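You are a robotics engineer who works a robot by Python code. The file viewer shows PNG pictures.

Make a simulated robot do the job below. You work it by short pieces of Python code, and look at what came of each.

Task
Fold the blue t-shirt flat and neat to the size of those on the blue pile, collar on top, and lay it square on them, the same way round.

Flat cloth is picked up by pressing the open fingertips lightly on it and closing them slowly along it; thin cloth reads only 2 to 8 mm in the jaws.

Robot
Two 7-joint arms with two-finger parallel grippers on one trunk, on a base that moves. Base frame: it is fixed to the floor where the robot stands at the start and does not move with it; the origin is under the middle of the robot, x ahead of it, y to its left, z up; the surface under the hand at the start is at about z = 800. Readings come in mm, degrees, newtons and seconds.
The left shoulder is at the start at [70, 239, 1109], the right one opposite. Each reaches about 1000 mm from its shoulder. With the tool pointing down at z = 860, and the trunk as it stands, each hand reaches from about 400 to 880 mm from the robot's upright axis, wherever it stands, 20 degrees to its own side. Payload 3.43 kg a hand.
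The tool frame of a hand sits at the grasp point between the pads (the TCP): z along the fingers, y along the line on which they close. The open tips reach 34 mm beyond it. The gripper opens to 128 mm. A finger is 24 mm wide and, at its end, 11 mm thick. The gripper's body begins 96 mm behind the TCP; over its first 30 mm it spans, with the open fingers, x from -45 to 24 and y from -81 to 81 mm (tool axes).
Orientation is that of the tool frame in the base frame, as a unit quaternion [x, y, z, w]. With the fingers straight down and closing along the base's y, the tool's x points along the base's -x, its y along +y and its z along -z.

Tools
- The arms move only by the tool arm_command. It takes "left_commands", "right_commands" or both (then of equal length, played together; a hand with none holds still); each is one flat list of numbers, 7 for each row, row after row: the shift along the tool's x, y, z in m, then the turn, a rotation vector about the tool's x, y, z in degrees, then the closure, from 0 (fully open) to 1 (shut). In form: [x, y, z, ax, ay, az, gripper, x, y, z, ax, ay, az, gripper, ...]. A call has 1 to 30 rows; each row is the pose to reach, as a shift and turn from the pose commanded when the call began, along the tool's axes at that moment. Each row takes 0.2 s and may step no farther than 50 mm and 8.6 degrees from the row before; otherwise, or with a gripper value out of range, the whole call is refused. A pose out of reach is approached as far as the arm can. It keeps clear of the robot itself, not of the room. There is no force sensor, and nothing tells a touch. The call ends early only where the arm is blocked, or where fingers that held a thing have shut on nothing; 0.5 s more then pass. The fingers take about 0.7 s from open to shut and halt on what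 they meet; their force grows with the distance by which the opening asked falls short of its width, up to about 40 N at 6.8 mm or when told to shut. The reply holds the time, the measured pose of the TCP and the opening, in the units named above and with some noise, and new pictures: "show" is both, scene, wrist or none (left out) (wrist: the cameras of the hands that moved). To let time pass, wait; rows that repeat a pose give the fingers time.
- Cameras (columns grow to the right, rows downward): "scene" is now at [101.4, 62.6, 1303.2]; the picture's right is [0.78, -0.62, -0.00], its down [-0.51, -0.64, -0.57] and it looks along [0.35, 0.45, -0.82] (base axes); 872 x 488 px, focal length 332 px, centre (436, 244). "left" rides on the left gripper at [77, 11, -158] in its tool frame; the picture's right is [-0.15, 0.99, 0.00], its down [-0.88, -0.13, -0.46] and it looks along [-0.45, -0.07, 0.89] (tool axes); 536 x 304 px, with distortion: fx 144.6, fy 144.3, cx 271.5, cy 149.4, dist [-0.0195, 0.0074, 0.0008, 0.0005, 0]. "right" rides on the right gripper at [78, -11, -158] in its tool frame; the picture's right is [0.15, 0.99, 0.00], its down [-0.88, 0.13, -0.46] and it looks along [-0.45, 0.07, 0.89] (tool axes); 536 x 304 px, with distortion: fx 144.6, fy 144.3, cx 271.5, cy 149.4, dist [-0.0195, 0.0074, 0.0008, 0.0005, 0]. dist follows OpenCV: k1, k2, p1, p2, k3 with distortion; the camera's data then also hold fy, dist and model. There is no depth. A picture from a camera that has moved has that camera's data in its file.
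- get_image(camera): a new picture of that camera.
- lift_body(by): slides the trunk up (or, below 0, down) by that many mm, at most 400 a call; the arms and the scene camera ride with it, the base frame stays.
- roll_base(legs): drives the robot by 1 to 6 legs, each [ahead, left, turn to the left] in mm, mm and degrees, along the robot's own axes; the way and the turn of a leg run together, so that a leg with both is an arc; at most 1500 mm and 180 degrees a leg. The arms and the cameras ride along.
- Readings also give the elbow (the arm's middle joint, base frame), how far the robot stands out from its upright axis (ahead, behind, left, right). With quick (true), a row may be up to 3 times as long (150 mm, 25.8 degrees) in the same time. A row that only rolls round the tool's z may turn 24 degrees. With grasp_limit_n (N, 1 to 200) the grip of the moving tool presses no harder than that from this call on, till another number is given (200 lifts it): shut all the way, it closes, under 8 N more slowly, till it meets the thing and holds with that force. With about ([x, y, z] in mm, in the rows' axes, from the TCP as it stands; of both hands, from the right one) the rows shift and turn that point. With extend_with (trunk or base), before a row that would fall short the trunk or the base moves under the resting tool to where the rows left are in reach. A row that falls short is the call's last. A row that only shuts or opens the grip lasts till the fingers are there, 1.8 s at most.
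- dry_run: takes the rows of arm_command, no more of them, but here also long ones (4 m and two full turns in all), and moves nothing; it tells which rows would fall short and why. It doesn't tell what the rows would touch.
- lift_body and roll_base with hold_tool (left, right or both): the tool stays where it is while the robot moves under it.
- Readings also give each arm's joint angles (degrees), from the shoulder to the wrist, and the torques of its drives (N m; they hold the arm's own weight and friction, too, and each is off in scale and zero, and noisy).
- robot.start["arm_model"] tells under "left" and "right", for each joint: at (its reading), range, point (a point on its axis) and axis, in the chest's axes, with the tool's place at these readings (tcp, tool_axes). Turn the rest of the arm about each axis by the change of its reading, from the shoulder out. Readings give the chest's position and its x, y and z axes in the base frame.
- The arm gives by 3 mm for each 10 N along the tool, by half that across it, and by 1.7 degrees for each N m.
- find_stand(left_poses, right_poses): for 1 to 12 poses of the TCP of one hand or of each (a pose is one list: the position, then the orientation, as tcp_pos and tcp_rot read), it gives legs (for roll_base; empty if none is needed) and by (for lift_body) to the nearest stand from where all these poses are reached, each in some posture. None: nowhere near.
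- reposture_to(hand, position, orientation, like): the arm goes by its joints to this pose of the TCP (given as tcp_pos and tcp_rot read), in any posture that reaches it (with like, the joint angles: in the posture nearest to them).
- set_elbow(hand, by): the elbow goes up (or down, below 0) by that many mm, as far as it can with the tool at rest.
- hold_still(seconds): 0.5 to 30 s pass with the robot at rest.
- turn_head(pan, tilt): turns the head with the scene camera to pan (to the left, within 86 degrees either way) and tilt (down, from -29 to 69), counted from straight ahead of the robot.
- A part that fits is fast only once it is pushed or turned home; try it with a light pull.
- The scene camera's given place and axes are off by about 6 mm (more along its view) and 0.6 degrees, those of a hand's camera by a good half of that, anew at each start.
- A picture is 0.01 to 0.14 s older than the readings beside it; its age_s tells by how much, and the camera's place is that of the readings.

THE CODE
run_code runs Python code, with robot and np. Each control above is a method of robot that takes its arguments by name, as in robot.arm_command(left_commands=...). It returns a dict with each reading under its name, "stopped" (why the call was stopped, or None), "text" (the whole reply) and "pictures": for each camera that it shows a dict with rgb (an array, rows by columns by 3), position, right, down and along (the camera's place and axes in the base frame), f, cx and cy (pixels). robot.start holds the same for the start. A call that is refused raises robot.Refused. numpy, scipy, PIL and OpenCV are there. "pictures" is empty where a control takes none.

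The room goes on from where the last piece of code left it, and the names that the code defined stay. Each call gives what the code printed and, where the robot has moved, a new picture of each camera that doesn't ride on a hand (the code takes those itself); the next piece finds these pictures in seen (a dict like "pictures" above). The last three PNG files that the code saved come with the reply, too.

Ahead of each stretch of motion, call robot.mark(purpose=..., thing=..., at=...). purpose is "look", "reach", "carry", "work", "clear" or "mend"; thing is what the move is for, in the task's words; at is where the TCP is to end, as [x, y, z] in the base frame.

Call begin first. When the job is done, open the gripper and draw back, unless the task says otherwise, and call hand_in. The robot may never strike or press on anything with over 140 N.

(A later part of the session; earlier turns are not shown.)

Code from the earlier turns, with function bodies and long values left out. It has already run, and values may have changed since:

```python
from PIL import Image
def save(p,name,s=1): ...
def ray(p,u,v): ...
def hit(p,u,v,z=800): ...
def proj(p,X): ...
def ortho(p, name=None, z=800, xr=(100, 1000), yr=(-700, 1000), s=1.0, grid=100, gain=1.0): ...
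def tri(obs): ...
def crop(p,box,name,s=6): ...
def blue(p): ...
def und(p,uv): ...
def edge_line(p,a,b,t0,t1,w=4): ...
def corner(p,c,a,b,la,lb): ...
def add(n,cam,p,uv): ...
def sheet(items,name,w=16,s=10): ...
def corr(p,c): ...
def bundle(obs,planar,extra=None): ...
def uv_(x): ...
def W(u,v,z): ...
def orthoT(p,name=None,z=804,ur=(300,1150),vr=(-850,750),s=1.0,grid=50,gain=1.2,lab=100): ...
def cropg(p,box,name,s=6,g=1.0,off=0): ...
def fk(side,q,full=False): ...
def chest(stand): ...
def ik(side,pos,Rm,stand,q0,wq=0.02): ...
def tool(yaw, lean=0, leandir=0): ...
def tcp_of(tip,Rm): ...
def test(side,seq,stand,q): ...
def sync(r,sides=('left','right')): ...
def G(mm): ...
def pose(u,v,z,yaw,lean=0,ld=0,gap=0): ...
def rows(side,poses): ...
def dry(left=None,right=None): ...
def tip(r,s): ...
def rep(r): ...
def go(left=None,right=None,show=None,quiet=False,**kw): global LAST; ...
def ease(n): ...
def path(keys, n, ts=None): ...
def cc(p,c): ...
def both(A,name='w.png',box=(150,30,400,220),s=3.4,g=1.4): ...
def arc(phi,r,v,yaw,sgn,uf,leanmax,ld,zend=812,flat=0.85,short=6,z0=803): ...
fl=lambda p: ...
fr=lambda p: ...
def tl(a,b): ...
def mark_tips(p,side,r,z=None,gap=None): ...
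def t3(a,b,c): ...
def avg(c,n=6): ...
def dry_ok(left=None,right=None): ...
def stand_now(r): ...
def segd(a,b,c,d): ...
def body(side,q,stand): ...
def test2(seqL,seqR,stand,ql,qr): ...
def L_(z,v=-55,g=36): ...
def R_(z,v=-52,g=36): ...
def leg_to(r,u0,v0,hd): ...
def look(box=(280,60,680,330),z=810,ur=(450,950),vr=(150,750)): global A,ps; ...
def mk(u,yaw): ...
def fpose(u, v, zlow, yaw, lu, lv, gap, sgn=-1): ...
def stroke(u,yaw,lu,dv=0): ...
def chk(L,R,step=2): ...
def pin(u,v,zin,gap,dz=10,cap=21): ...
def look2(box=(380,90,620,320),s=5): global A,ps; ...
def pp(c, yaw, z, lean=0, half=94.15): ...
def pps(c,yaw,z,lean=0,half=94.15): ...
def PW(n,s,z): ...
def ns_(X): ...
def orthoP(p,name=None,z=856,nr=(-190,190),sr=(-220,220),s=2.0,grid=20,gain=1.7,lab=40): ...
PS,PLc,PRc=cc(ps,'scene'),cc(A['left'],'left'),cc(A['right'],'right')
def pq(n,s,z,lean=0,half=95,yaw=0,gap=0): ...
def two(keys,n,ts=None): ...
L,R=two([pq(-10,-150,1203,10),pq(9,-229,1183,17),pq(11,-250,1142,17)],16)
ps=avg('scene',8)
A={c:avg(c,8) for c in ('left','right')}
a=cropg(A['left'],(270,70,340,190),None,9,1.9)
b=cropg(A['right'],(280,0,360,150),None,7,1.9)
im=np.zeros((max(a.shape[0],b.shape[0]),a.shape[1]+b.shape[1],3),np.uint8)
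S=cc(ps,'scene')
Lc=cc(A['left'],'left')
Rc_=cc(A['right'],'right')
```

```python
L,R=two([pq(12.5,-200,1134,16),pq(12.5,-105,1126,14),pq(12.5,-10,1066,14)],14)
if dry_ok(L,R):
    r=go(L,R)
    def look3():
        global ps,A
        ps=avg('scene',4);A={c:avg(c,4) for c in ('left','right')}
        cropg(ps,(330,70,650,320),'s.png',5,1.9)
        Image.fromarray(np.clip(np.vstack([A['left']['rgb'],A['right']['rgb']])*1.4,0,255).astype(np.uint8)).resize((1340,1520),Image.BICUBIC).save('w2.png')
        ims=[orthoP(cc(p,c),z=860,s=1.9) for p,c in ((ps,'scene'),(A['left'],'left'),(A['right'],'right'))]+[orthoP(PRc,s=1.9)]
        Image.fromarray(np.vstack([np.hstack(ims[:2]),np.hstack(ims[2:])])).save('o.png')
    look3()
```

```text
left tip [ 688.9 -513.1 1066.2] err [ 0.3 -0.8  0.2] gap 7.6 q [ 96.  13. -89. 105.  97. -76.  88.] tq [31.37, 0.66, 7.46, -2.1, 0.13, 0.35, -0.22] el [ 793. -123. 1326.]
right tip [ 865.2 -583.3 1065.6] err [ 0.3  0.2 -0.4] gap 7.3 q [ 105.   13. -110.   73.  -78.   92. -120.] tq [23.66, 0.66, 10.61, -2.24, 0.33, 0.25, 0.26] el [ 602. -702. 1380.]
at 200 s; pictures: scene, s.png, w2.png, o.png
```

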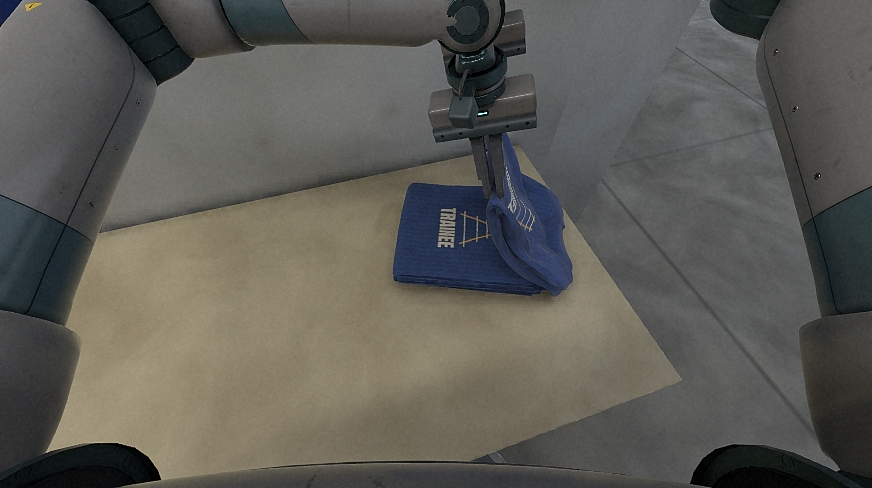

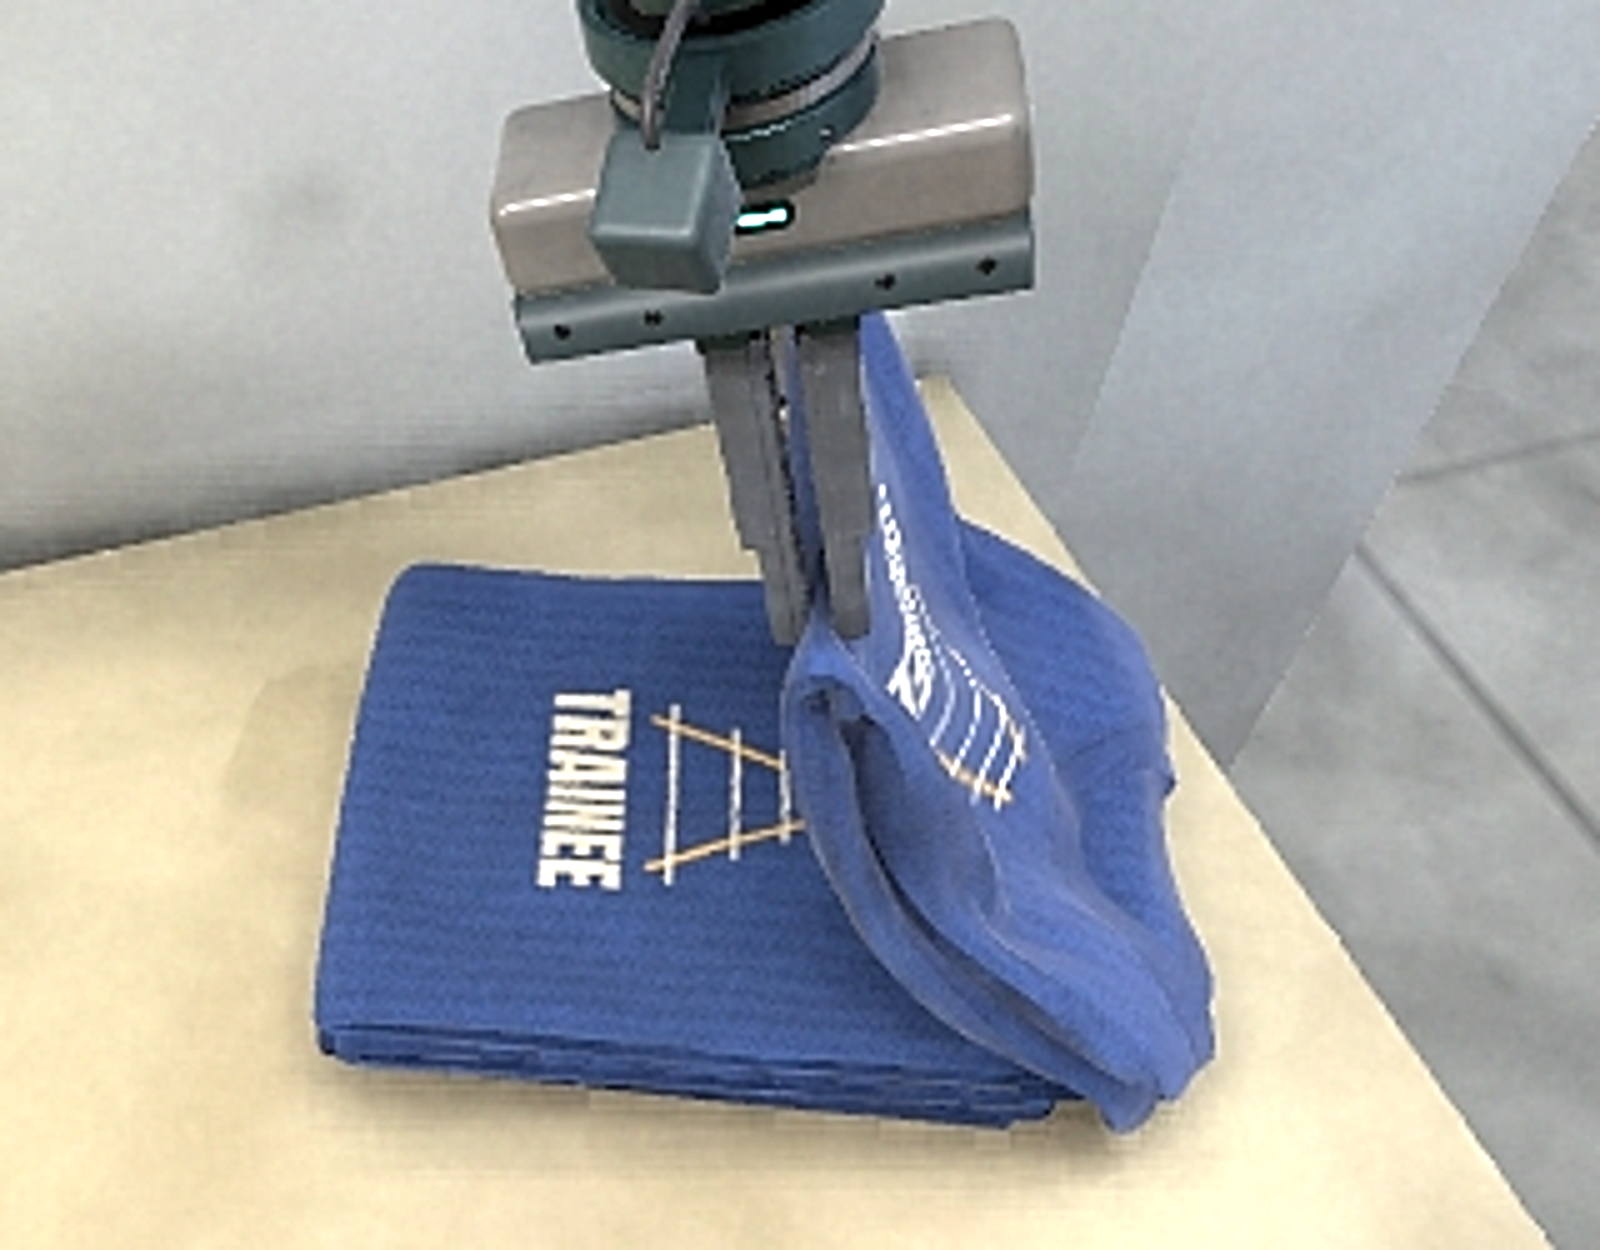

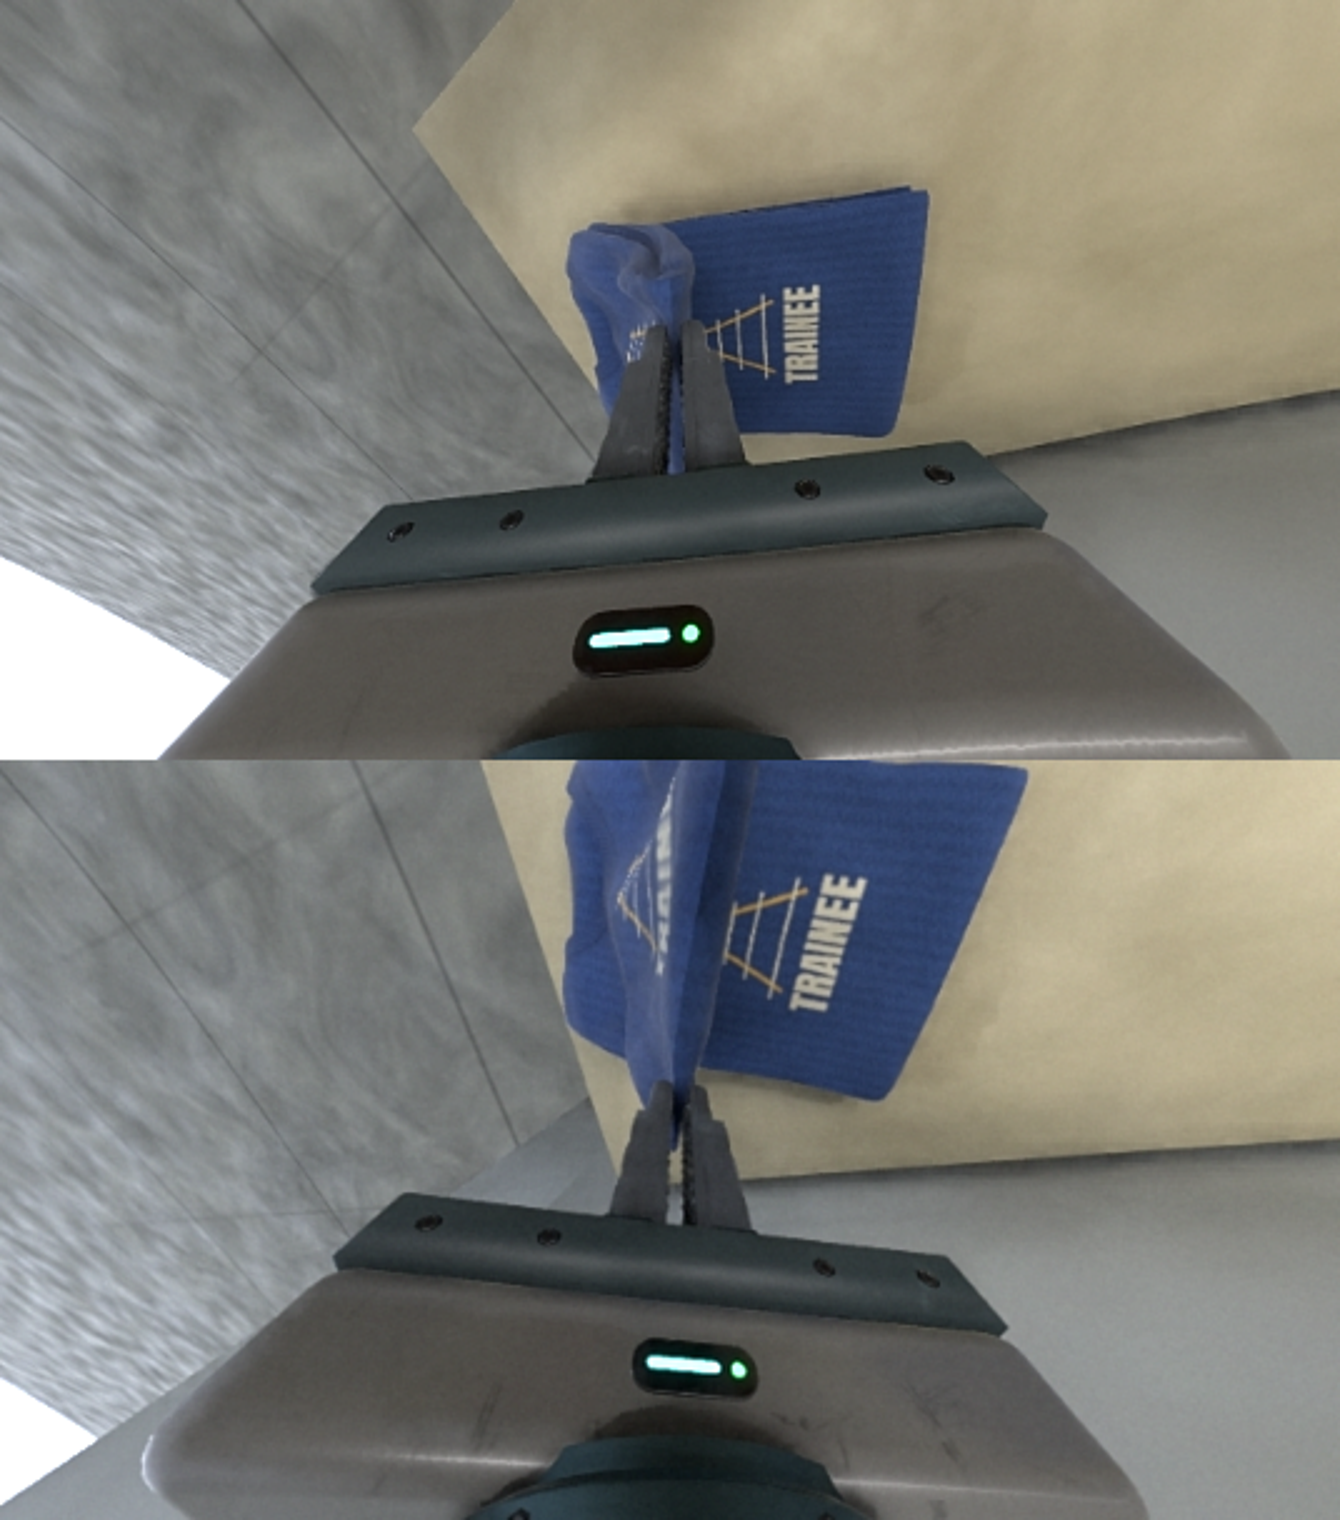

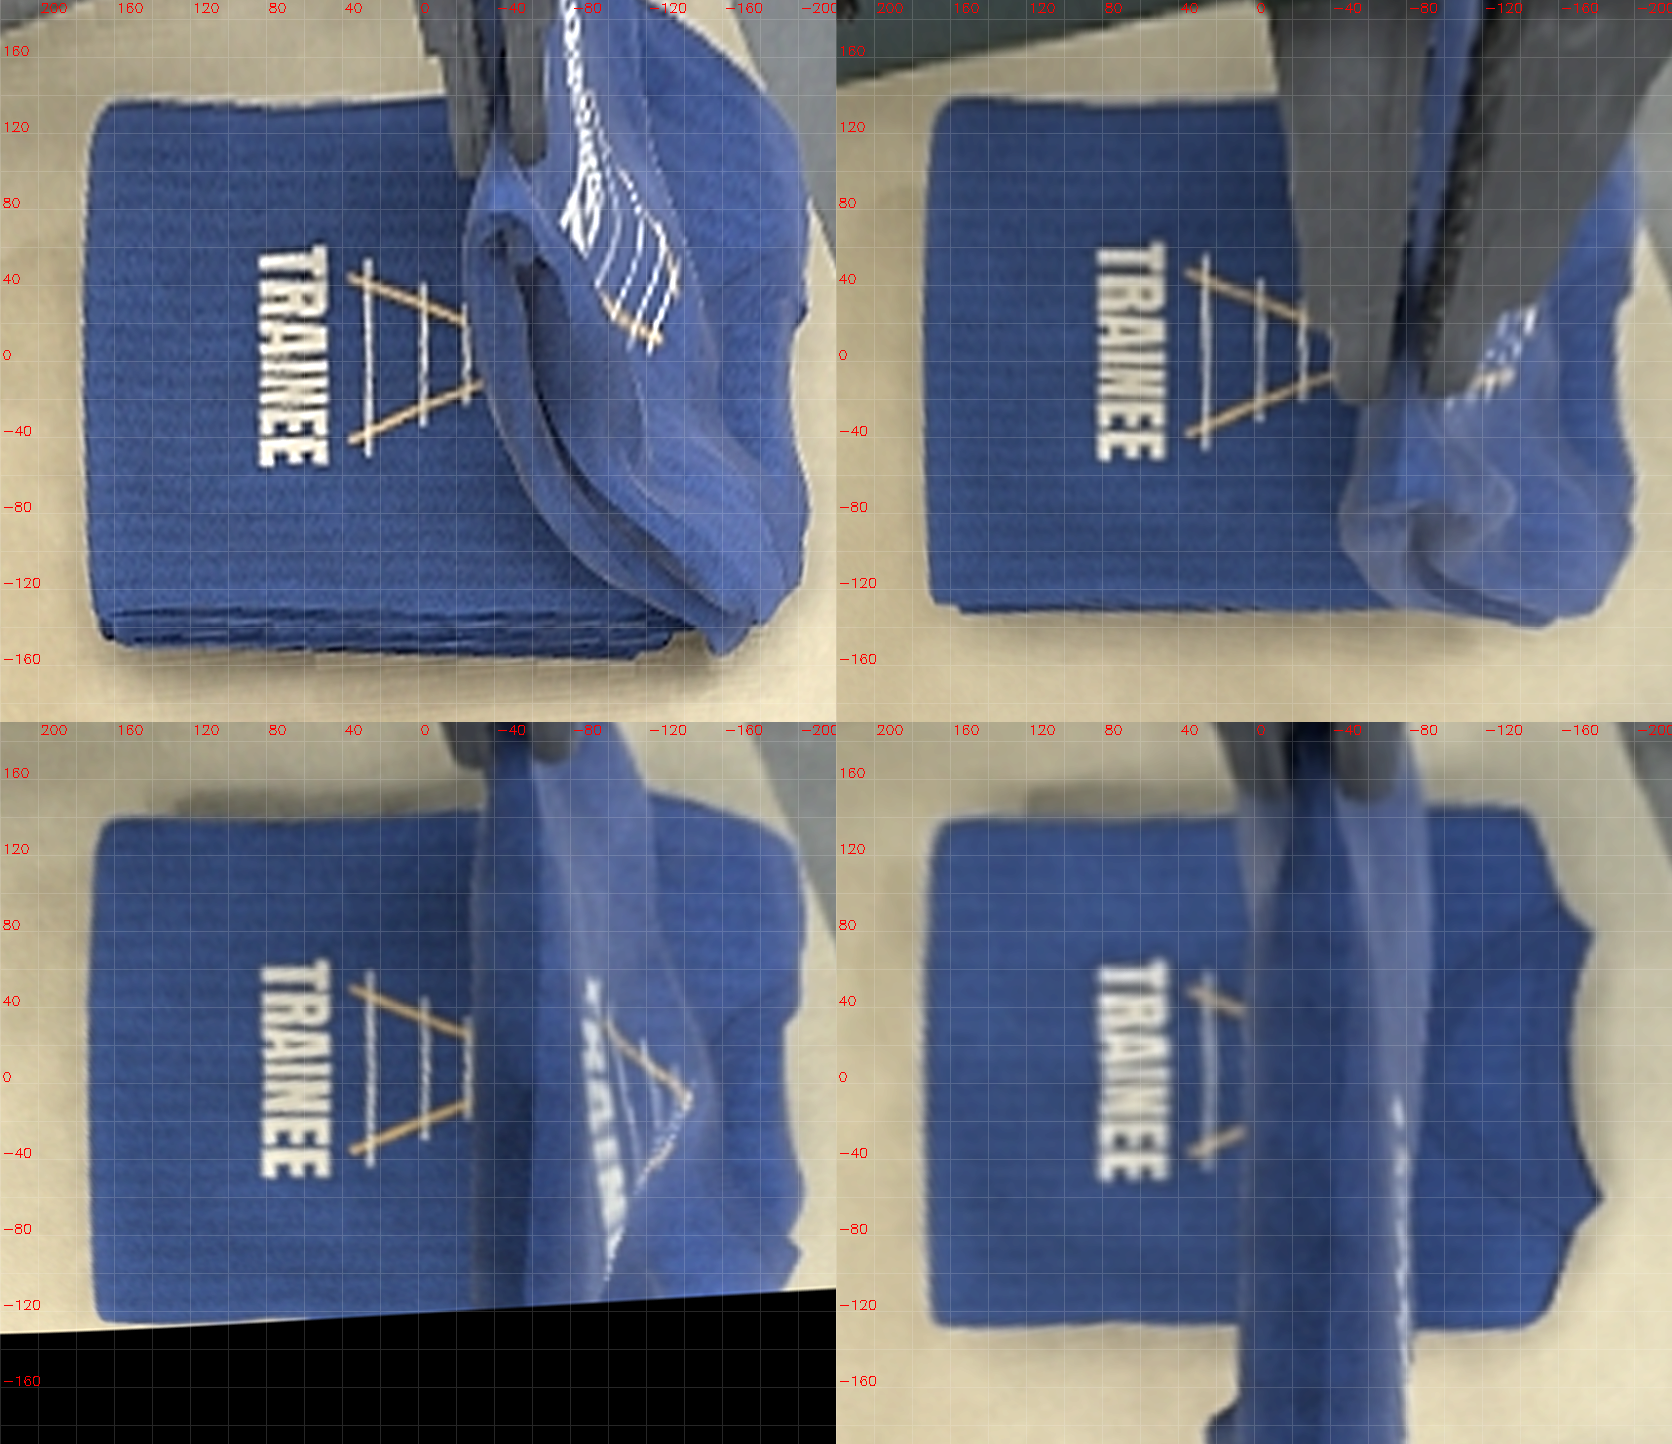

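```python
L,R=two([pq(12.5,80,990,16),pq(12.5,128,928,19),pq(12.5,146,892,21)],12)
if dry_ok(L,R):
    r=go(L,R)
    look3()
```

```text
left tip [ 747.  -368.3  892.2] err [-0.3 -0.7  0.3] gap 7.6 q [ 79.  36. -97. 113.  83. -61.  72.] tq [29.03, 1.77, 6.63, 1.13, 0.24, 0.34, -0.17] el [ 779.   53. 1207.]
right tip [ 923.6 -437.9  891.7] err [ 0.1  1.  -0.3] gap 7.3 q [  85.  -18. -116.   31.  -83.   90. -127.] tq [24.51, -0.31, 6.89, -2.92, 0.3, 0.26, 0.01] el [ 654. -482. 1232.]
at 204 s; pictures: scene, s.png, w2.png, o.png
```

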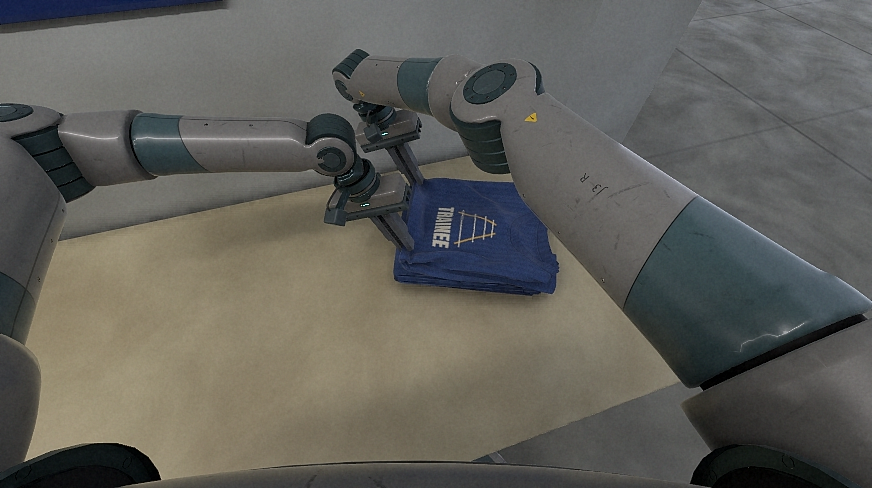

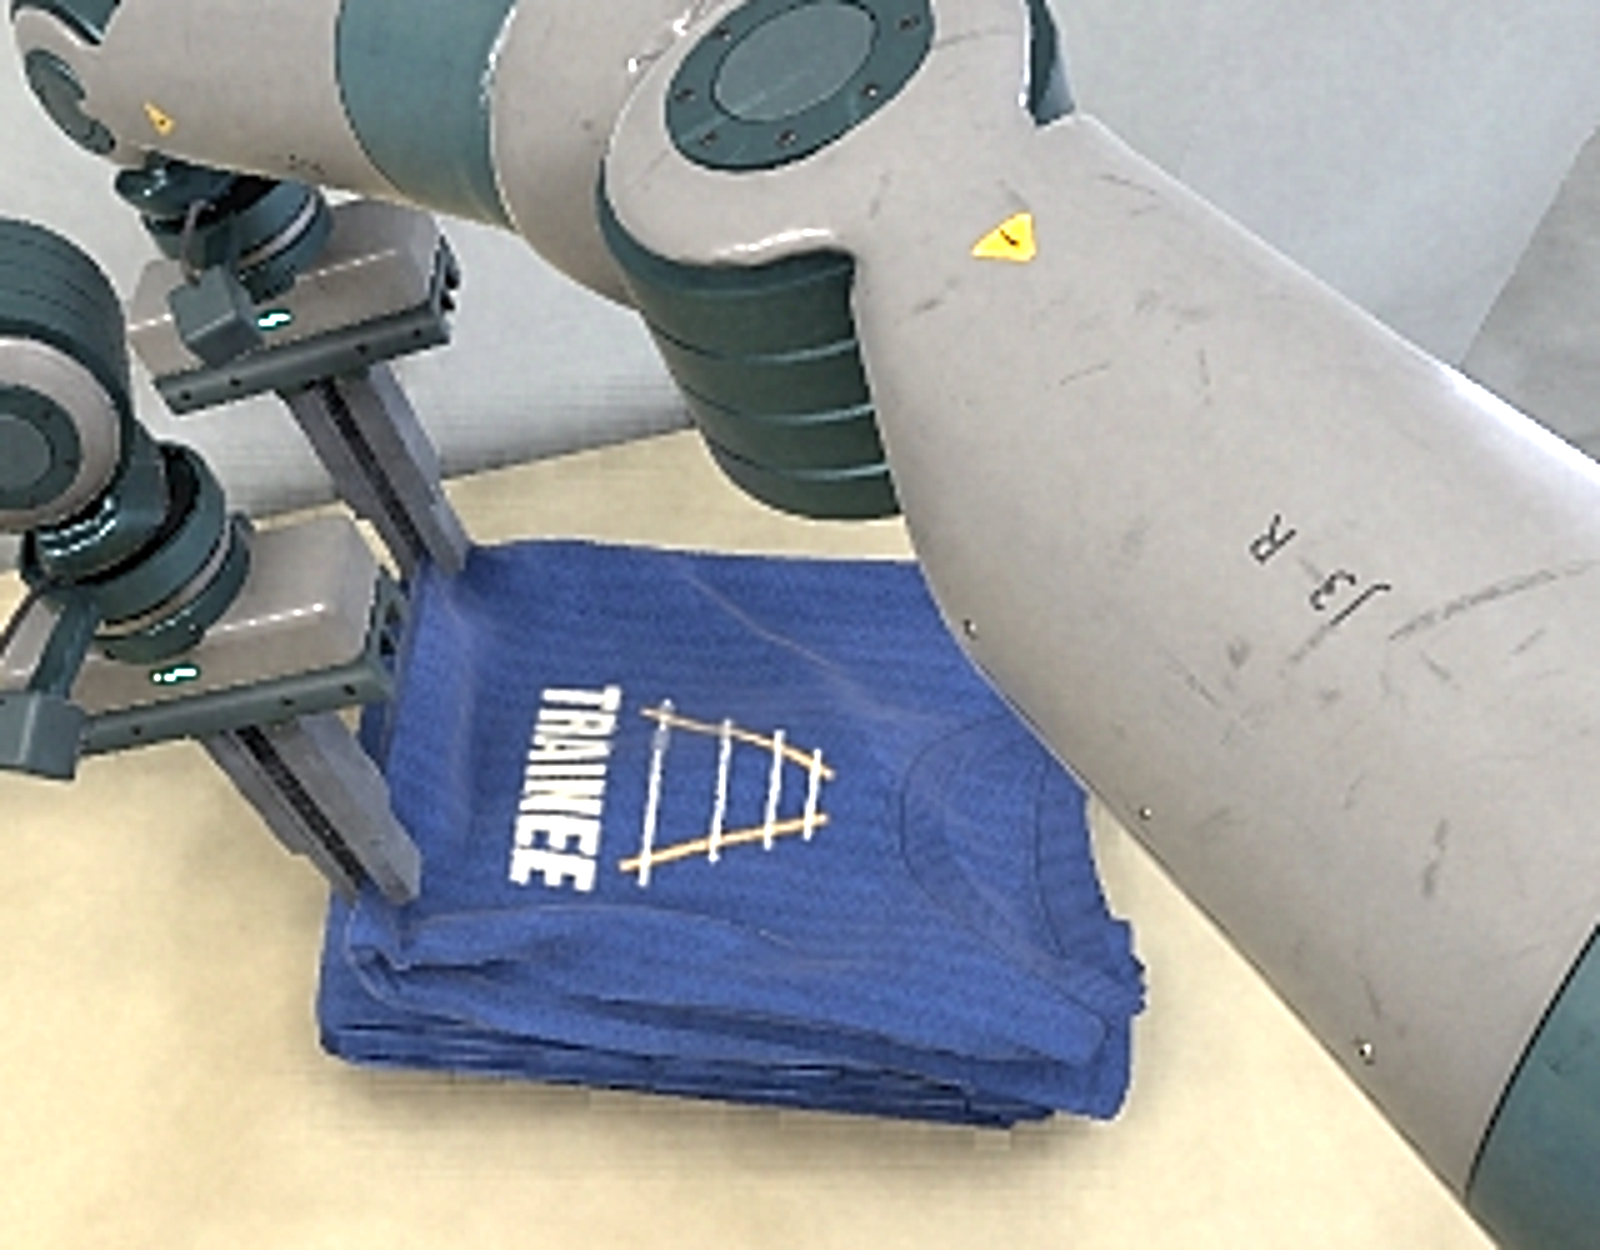

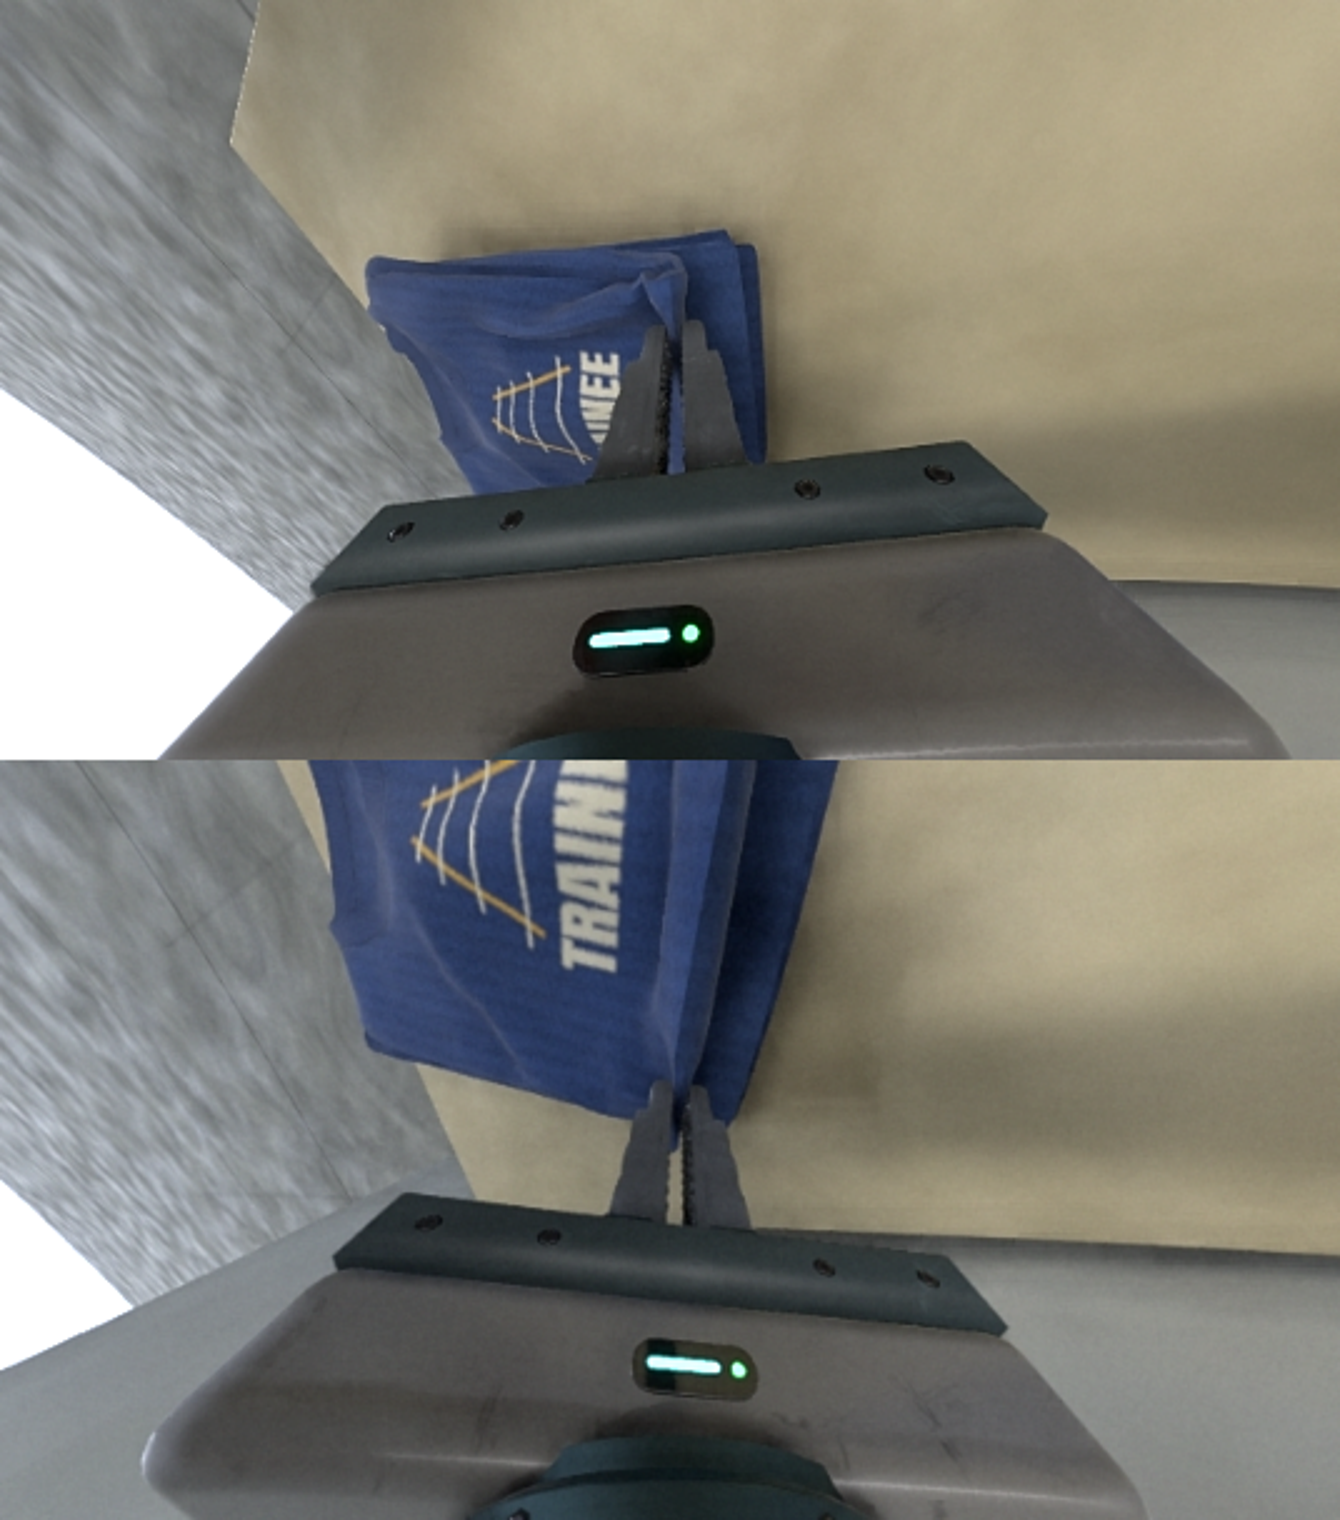

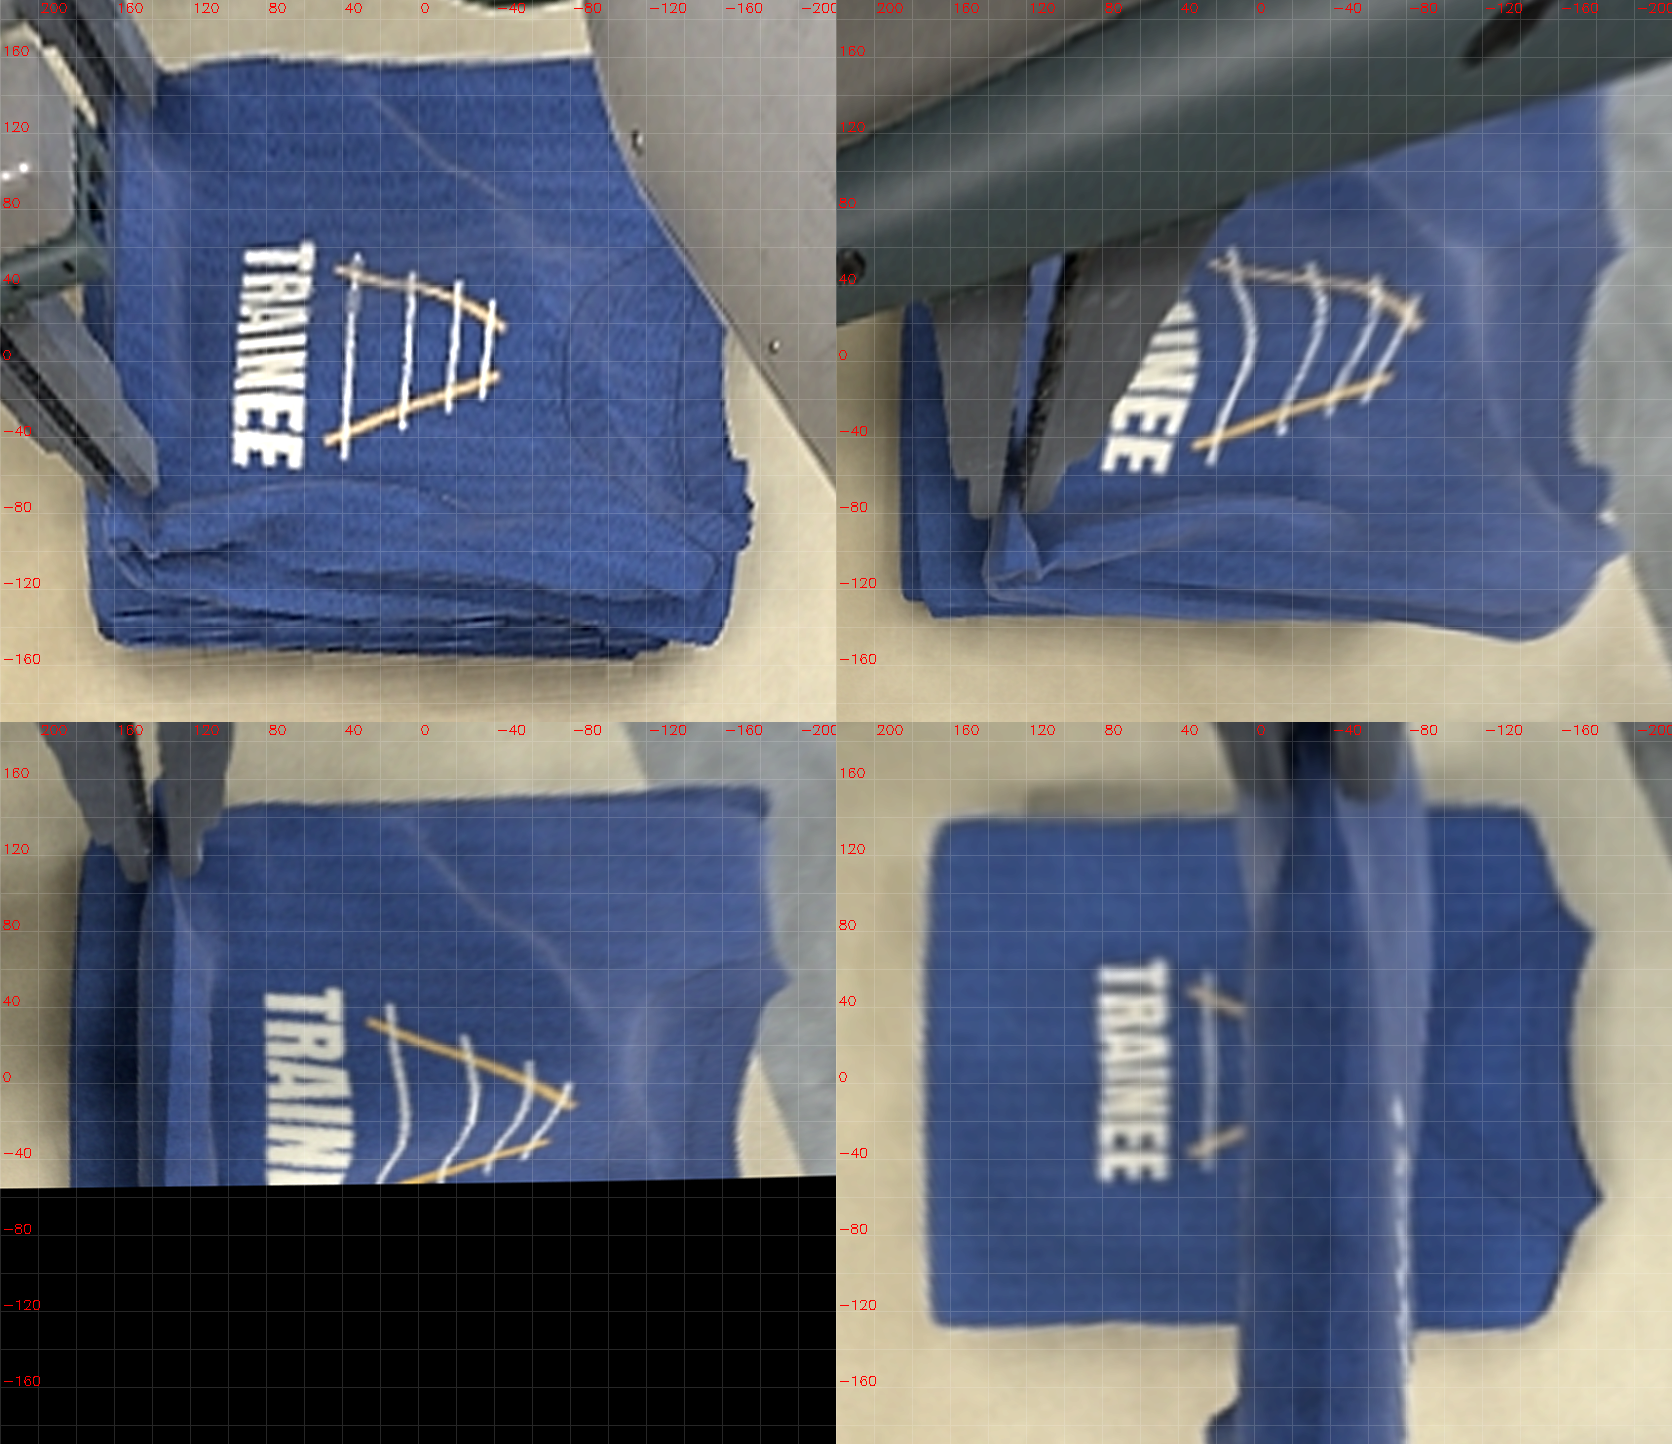

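```python
def rel(s_in,z,lean,gap):
    # s_in: place of the inner face of the collar-side finger
    a=np.radians(lean);g=max(gap,8)
    return pq(12,s_in+g/2*np.cos(a),z-g/2*np.sin(a),lean,95,0,gap)
K=[rel(144,886,21,0),rel(145,880,20,0),rel(145.5,877,19,0),rel(146,877,16,16),rel(146.5,878,13,28),rel(147,879,10,40),rel(148,882,7,50),rel(150,892,5,54)]
L=[k[0] for k in K];R=[k[1] for k in K]
K2=[rel(152,912,3,54),rel(152,940,1,54),rel(150,962,0,54)]
L2=[k[0] for k in K2];R2=[k[1] for k in K2]
if dry_ok(L+L2,R+R2):
    robot.mark(purpose='clear',thing='folded blue t-shirt, let go on the blue pile',at=[float(x) for x in L2[-1][0]])
    r=go(L+L2,R+R2)
    look3()
```

```text
left tip [ 758.  -339.9  962.7] err [-0.4 -1.1  0.7] gap 54.3 q [ 92.  28. -99. 114.  88. -82.  82.] tq [30.52, 1.01, 6.54, -0.53, -0.04, 0.18, -0.18] el [ 797.   -8. 1286.]
right tip [ 933.8 -409.7  962.4] err [-0.7  0.4  0.4] gap 54.3 q [  93.   -3. -106.   55.  -78.   79. -119.] tq [25.03, 0.19, 9.14, -2.74, 0.45, 0.07, 0.0] el [ 651. -593. 1294.]
at 207 s; pictures: scene, s.png, w2.png, o.png
```

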